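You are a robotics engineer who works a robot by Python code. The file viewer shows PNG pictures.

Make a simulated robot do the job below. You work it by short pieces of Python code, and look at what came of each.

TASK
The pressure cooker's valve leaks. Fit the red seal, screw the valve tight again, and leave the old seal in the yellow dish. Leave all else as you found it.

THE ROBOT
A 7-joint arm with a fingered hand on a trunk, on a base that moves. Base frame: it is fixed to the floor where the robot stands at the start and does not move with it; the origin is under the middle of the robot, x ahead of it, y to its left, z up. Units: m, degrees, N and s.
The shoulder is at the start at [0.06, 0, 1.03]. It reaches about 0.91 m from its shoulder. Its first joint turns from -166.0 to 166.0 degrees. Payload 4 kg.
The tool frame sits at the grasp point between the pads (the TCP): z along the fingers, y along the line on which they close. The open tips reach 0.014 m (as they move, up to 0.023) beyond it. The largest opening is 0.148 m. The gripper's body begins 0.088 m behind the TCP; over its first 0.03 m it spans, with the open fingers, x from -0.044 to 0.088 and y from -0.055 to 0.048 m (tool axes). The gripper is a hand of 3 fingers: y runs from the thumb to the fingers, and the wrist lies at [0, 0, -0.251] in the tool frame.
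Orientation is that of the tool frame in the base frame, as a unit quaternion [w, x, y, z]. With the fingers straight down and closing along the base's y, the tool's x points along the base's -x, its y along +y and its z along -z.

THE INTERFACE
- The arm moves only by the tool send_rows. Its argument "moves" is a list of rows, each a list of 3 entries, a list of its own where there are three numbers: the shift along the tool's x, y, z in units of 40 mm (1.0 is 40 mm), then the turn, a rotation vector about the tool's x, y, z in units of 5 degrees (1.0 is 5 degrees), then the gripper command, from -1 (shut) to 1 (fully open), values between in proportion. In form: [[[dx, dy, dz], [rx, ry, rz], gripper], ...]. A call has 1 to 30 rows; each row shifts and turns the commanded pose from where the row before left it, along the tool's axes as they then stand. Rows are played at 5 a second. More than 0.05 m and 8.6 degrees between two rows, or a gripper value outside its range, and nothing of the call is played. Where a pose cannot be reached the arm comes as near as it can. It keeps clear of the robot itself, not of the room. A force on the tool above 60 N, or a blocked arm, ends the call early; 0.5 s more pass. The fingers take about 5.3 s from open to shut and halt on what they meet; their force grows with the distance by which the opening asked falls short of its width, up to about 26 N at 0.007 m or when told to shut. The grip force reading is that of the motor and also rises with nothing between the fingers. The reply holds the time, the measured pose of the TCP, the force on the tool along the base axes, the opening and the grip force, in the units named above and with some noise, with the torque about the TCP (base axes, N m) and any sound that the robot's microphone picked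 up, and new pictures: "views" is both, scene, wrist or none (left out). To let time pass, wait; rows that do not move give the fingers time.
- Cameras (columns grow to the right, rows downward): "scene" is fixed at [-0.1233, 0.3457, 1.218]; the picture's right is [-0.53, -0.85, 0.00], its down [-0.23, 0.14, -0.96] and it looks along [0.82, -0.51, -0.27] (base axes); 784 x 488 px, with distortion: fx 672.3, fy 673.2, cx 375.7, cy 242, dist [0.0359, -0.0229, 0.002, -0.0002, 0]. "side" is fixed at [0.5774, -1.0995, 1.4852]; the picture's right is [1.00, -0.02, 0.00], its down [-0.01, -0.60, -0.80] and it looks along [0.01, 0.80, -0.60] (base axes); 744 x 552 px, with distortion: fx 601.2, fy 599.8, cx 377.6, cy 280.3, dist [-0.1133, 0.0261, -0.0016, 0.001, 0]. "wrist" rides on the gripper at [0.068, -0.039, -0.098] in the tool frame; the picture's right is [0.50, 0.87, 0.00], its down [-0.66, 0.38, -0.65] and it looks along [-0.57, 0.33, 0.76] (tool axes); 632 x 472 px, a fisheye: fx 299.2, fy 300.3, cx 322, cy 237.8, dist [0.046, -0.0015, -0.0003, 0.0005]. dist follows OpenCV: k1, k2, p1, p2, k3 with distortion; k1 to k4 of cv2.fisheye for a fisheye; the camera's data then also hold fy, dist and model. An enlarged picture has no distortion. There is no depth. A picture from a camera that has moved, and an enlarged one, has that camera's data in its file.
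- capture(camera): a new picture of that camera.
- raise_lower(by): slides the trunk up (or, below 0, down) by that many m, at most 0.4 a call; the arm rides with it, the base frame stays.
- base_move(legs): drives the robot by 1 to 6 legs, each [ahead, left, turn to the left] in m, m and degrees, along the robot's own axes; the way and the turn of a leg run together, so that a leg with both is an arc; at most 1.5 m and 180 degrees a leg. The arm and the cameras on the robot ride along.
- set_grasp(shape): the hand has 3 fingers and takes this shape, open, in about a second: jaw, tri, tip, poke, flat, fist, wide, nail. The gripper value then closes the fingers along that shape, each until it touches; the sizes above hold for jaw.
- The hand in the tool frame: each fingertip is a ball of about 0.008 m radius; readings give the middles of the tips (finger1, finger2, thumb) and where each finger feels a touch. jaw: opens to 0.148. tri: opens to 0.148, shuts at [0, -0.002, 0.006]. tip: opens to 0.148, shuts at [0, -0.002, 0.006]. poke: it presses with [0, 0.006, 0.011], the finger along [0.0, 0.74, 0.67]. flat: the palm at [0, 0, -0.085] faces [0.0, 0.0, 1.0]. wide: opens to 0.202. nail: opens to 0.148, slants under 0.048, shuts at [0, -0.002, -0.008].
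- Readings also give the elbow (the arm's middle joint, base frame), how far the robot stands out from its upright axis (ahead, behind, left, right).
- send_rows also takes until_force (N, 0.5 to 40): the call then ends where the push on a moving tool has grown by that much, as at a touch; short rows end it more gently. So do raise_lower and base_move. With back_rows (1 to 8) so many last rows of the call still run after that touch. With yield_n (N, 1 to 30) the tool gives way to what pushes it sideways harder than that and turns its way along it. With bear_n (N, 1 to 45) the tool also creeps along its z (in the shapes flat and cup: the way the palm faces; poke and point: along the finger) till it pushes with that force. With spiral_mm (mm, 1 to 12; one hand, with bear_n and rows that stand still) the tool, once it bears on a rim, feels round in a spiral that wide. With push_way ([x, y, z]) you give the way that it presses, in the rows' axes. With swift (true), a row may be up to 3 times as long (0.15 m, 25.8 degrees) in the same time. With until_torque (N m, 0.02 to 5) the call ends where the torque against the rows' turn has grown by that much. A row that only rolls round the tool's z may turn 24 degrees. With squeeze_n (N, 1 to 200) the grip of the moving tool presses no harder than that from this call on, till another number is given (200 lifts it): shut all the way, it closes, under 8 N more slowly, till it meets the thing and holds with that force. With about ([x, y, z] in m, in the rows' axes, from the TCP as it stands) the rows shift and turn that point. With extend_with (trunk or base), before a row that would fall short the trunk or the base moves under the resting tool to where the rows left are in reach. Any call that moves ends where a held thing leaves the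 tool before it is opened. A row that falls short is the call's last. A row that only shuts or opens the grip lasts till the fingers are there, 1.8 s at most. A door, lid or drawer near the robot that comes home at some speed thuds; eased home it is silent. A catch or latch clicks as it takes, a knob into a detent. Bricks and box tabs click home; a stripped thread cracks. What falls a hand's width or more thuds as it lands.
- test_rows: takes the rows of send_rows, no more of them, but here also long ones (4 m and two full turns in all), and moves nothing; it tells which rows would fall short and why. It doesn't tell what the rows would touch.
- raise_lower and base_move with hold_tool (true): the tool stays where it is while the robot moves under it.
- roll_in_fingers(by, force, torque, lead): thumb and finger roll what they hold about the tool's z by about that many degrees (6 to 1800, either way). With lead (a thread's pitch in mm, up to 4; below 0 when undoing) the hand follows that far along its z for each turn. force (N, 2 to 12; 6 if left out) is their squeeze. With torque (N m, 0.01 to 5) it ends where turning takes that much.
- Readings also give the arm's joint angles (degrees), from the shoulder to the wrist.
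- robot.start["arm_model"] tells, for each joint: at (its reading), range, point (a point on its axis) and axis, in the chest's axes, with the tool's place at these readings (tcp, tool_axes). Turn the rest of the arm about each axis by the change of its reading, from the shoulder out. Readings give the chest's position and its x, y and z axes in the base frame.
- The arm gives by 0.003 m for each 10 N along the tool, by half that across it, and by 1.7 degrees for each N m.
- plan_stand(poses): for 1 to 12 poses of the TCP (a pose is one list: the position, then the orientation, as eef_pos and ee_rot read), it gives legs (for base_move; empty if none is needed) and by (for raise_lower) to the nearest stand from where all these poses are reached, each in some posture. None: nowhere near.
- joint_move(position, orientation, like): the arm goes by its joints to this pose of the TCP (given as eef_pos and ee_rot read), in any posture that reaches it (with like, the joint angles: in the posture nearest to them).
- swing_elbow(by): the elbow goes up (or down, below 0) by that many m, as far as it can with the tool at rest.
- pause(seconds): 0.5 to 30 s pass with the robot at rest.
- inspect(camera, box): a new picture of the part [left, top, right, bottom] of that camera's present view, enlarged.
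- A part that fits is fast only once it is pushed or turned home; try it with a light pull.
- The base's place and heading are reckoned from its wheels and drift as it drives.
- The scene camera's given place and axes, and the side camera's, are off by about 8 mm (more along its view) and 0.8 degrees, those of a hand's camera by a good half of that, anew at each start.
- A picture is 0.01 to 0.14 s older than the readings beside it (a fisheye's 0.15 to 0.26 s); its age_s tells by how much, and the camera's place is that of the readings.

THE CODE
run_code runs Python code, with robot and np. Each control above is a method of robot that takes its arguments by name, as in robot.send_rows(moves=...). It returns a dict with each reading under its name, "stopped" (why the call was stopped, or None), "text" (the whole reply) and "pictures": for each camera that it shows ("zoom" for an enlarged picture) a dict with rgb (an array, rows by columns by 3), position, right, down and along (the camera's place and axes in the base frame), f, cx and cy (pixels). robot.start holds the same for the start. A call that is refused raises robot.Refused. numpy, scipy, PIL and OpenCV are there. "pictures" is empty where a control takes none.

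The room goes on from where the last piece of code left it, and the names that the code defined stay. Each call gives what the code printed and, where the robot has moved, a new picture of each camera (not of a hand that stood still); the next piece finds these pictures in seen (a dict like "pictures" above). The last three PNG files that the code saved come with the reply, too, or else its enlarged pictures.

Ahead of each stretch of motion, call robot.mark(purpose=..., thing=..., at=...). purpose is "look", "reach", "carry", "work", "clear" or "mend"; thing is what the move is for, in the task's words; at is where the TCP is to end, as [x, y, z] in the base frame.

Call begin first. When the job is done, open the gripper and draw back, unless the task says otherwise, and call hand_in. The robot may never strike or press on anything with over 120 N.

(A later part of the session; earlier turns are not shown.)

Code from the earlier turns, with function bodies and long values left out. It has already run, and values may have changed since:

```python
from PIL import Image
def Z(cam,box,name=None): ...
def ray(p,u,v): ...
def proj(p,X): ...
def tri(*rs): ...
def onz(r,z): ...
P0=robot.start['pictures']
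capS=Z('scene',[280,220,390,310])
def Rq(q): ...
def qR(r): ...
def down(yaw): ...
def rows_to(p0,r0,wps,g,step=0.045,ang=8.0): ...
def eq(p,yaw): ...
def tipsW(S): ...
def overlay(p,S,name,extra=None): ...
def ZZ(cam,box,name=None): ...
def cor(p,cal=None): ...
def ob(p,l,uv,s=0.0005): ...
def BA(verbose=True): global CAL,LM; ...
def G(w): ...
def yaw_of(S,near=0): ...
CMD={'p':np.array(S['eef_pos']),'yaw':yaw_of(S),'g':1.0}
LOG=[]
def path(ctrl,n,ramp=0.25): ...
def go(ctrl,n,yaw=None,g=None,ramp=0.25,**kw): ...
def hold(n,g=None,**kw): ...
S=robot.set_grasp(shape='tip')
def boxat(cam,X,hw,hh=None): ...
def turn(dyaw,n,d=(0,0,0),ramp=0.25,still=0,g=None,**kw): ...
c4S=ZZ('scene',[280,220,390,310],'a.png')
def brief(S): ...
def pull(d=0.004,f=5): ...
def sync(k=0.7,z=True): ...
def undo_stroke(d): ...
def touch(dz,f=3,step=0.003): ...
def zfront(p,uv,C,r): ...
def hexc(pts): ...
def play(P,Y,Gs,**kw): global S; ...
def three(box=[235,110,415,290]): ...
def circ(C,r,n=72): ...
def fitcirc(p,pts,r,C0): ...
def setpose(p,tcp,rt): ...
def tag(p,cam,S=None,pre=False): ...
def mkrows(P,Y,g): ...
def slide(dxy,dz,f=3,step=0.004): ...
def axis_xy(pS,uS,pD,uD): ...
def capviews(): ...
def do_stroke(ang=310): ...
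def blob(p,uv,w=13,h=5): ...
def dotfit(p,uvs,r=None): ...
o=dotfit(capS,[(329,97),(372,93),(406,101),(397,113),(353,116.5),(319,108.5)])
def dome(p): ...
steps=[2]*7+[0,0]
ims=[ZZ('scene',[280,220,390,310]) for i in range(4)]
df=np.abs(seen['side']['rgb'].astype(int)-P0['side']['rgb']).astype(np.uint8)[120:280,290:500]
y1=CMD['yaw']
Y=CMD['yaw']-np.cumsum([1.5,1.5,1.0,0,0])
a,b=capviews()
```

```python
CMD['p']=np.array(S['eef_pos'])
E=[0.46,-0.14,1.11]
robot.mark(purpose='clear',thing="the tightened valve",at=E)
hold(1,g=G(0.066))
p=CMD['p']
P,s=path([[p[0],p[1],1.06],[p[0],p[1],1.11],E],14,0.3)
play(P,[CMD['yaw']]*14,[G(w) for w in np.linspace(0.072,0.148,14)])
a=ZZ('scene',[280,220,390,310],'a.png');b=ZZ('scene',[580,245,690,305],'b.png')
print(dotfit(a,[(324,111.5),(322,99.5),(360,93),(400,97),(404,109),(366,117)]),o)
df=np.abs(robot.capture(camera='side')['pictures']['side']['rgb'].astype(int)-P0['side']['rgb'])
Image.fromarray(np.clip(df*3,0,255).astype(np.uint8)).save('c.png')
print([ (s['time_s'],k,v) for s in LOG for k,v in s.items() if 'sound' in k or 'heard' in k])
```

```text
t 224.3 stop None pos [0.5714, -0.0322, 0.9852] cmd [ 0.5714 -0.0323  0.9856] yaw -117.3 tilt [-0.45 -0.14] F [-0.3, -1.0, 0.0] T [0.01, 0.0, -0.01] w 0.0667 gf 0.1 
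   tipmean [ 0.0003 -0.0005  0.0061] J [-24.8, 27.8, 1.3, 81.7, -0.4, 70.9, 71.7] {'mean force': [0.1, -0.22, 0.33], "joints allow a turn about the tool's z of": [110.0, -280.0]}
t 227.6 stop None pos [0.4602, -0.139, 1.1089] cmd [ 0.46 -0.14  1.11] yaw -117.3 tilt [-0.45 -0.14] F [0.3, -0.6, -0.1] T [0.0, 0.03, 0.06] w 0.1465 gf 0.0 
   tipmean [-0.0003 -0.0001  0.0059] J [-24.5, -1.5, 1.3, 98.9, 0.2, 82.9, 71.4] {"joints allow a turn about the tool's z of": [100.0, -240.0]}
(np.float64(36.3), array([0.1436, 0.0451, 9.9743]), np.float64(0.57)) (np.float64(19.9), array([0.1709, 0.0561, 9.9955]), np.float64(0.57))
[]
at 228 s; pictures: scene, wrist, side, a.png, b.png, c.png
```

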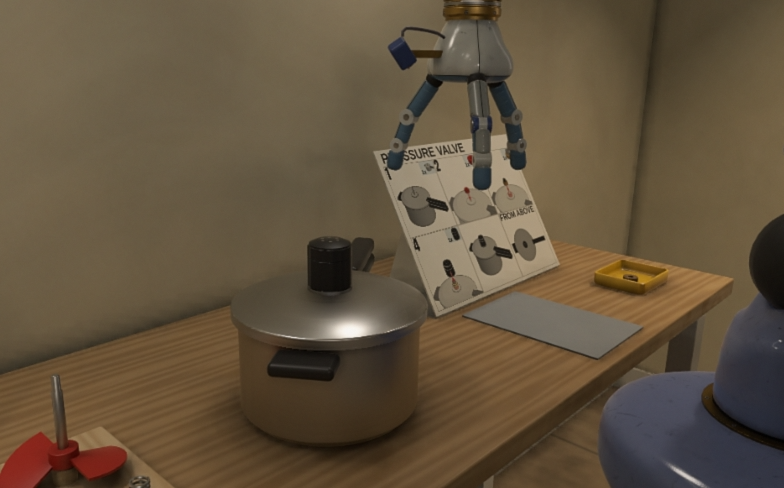

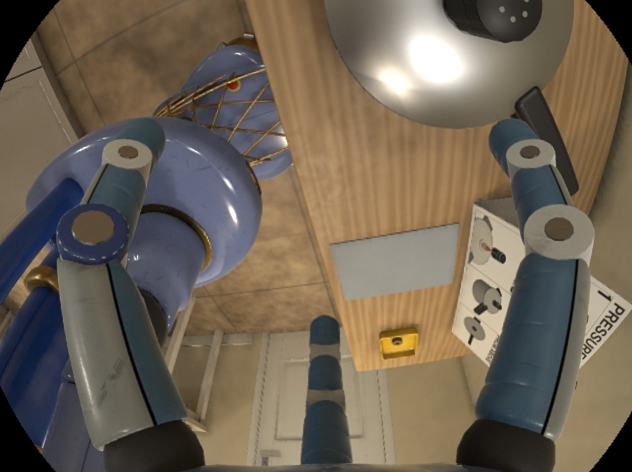

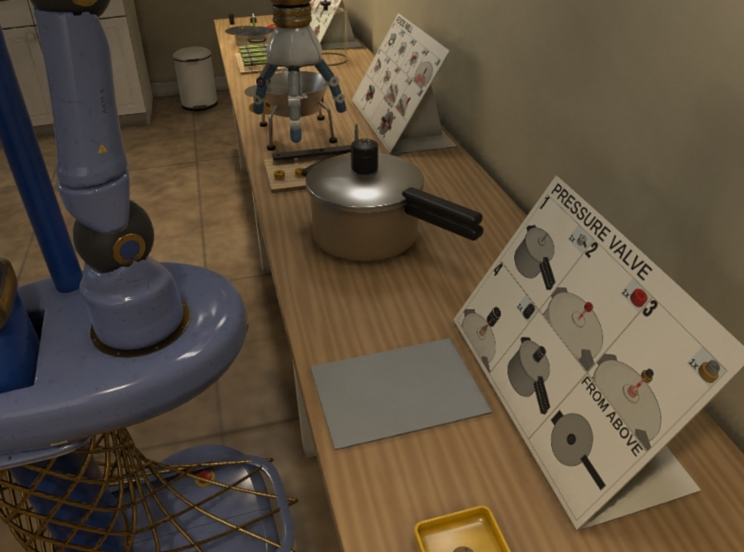

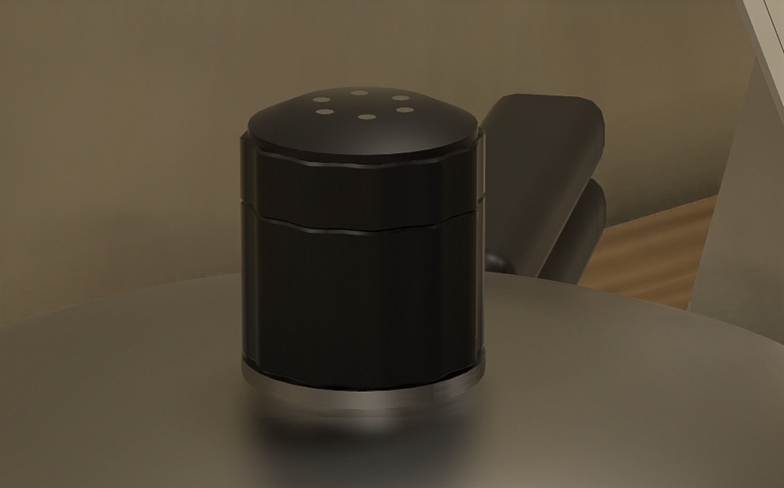

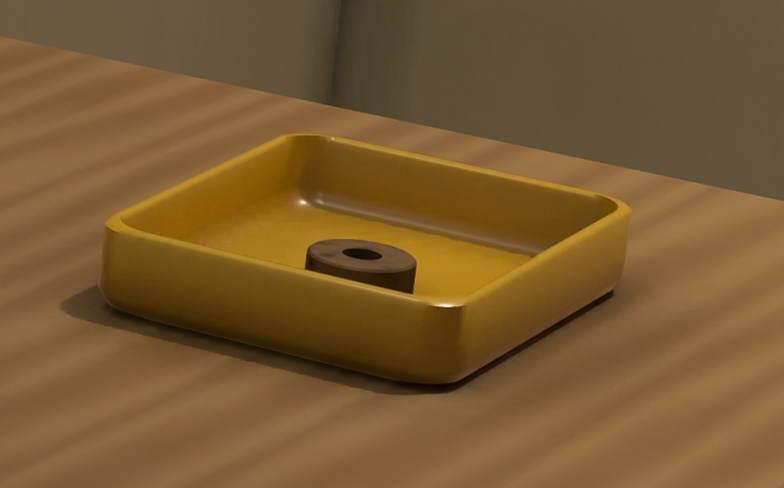

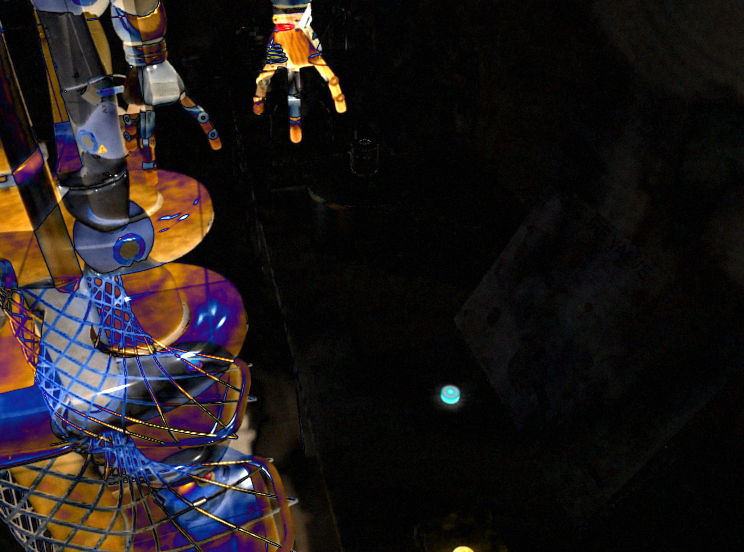

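Request:
hand_in()

```text
Handed in.
```

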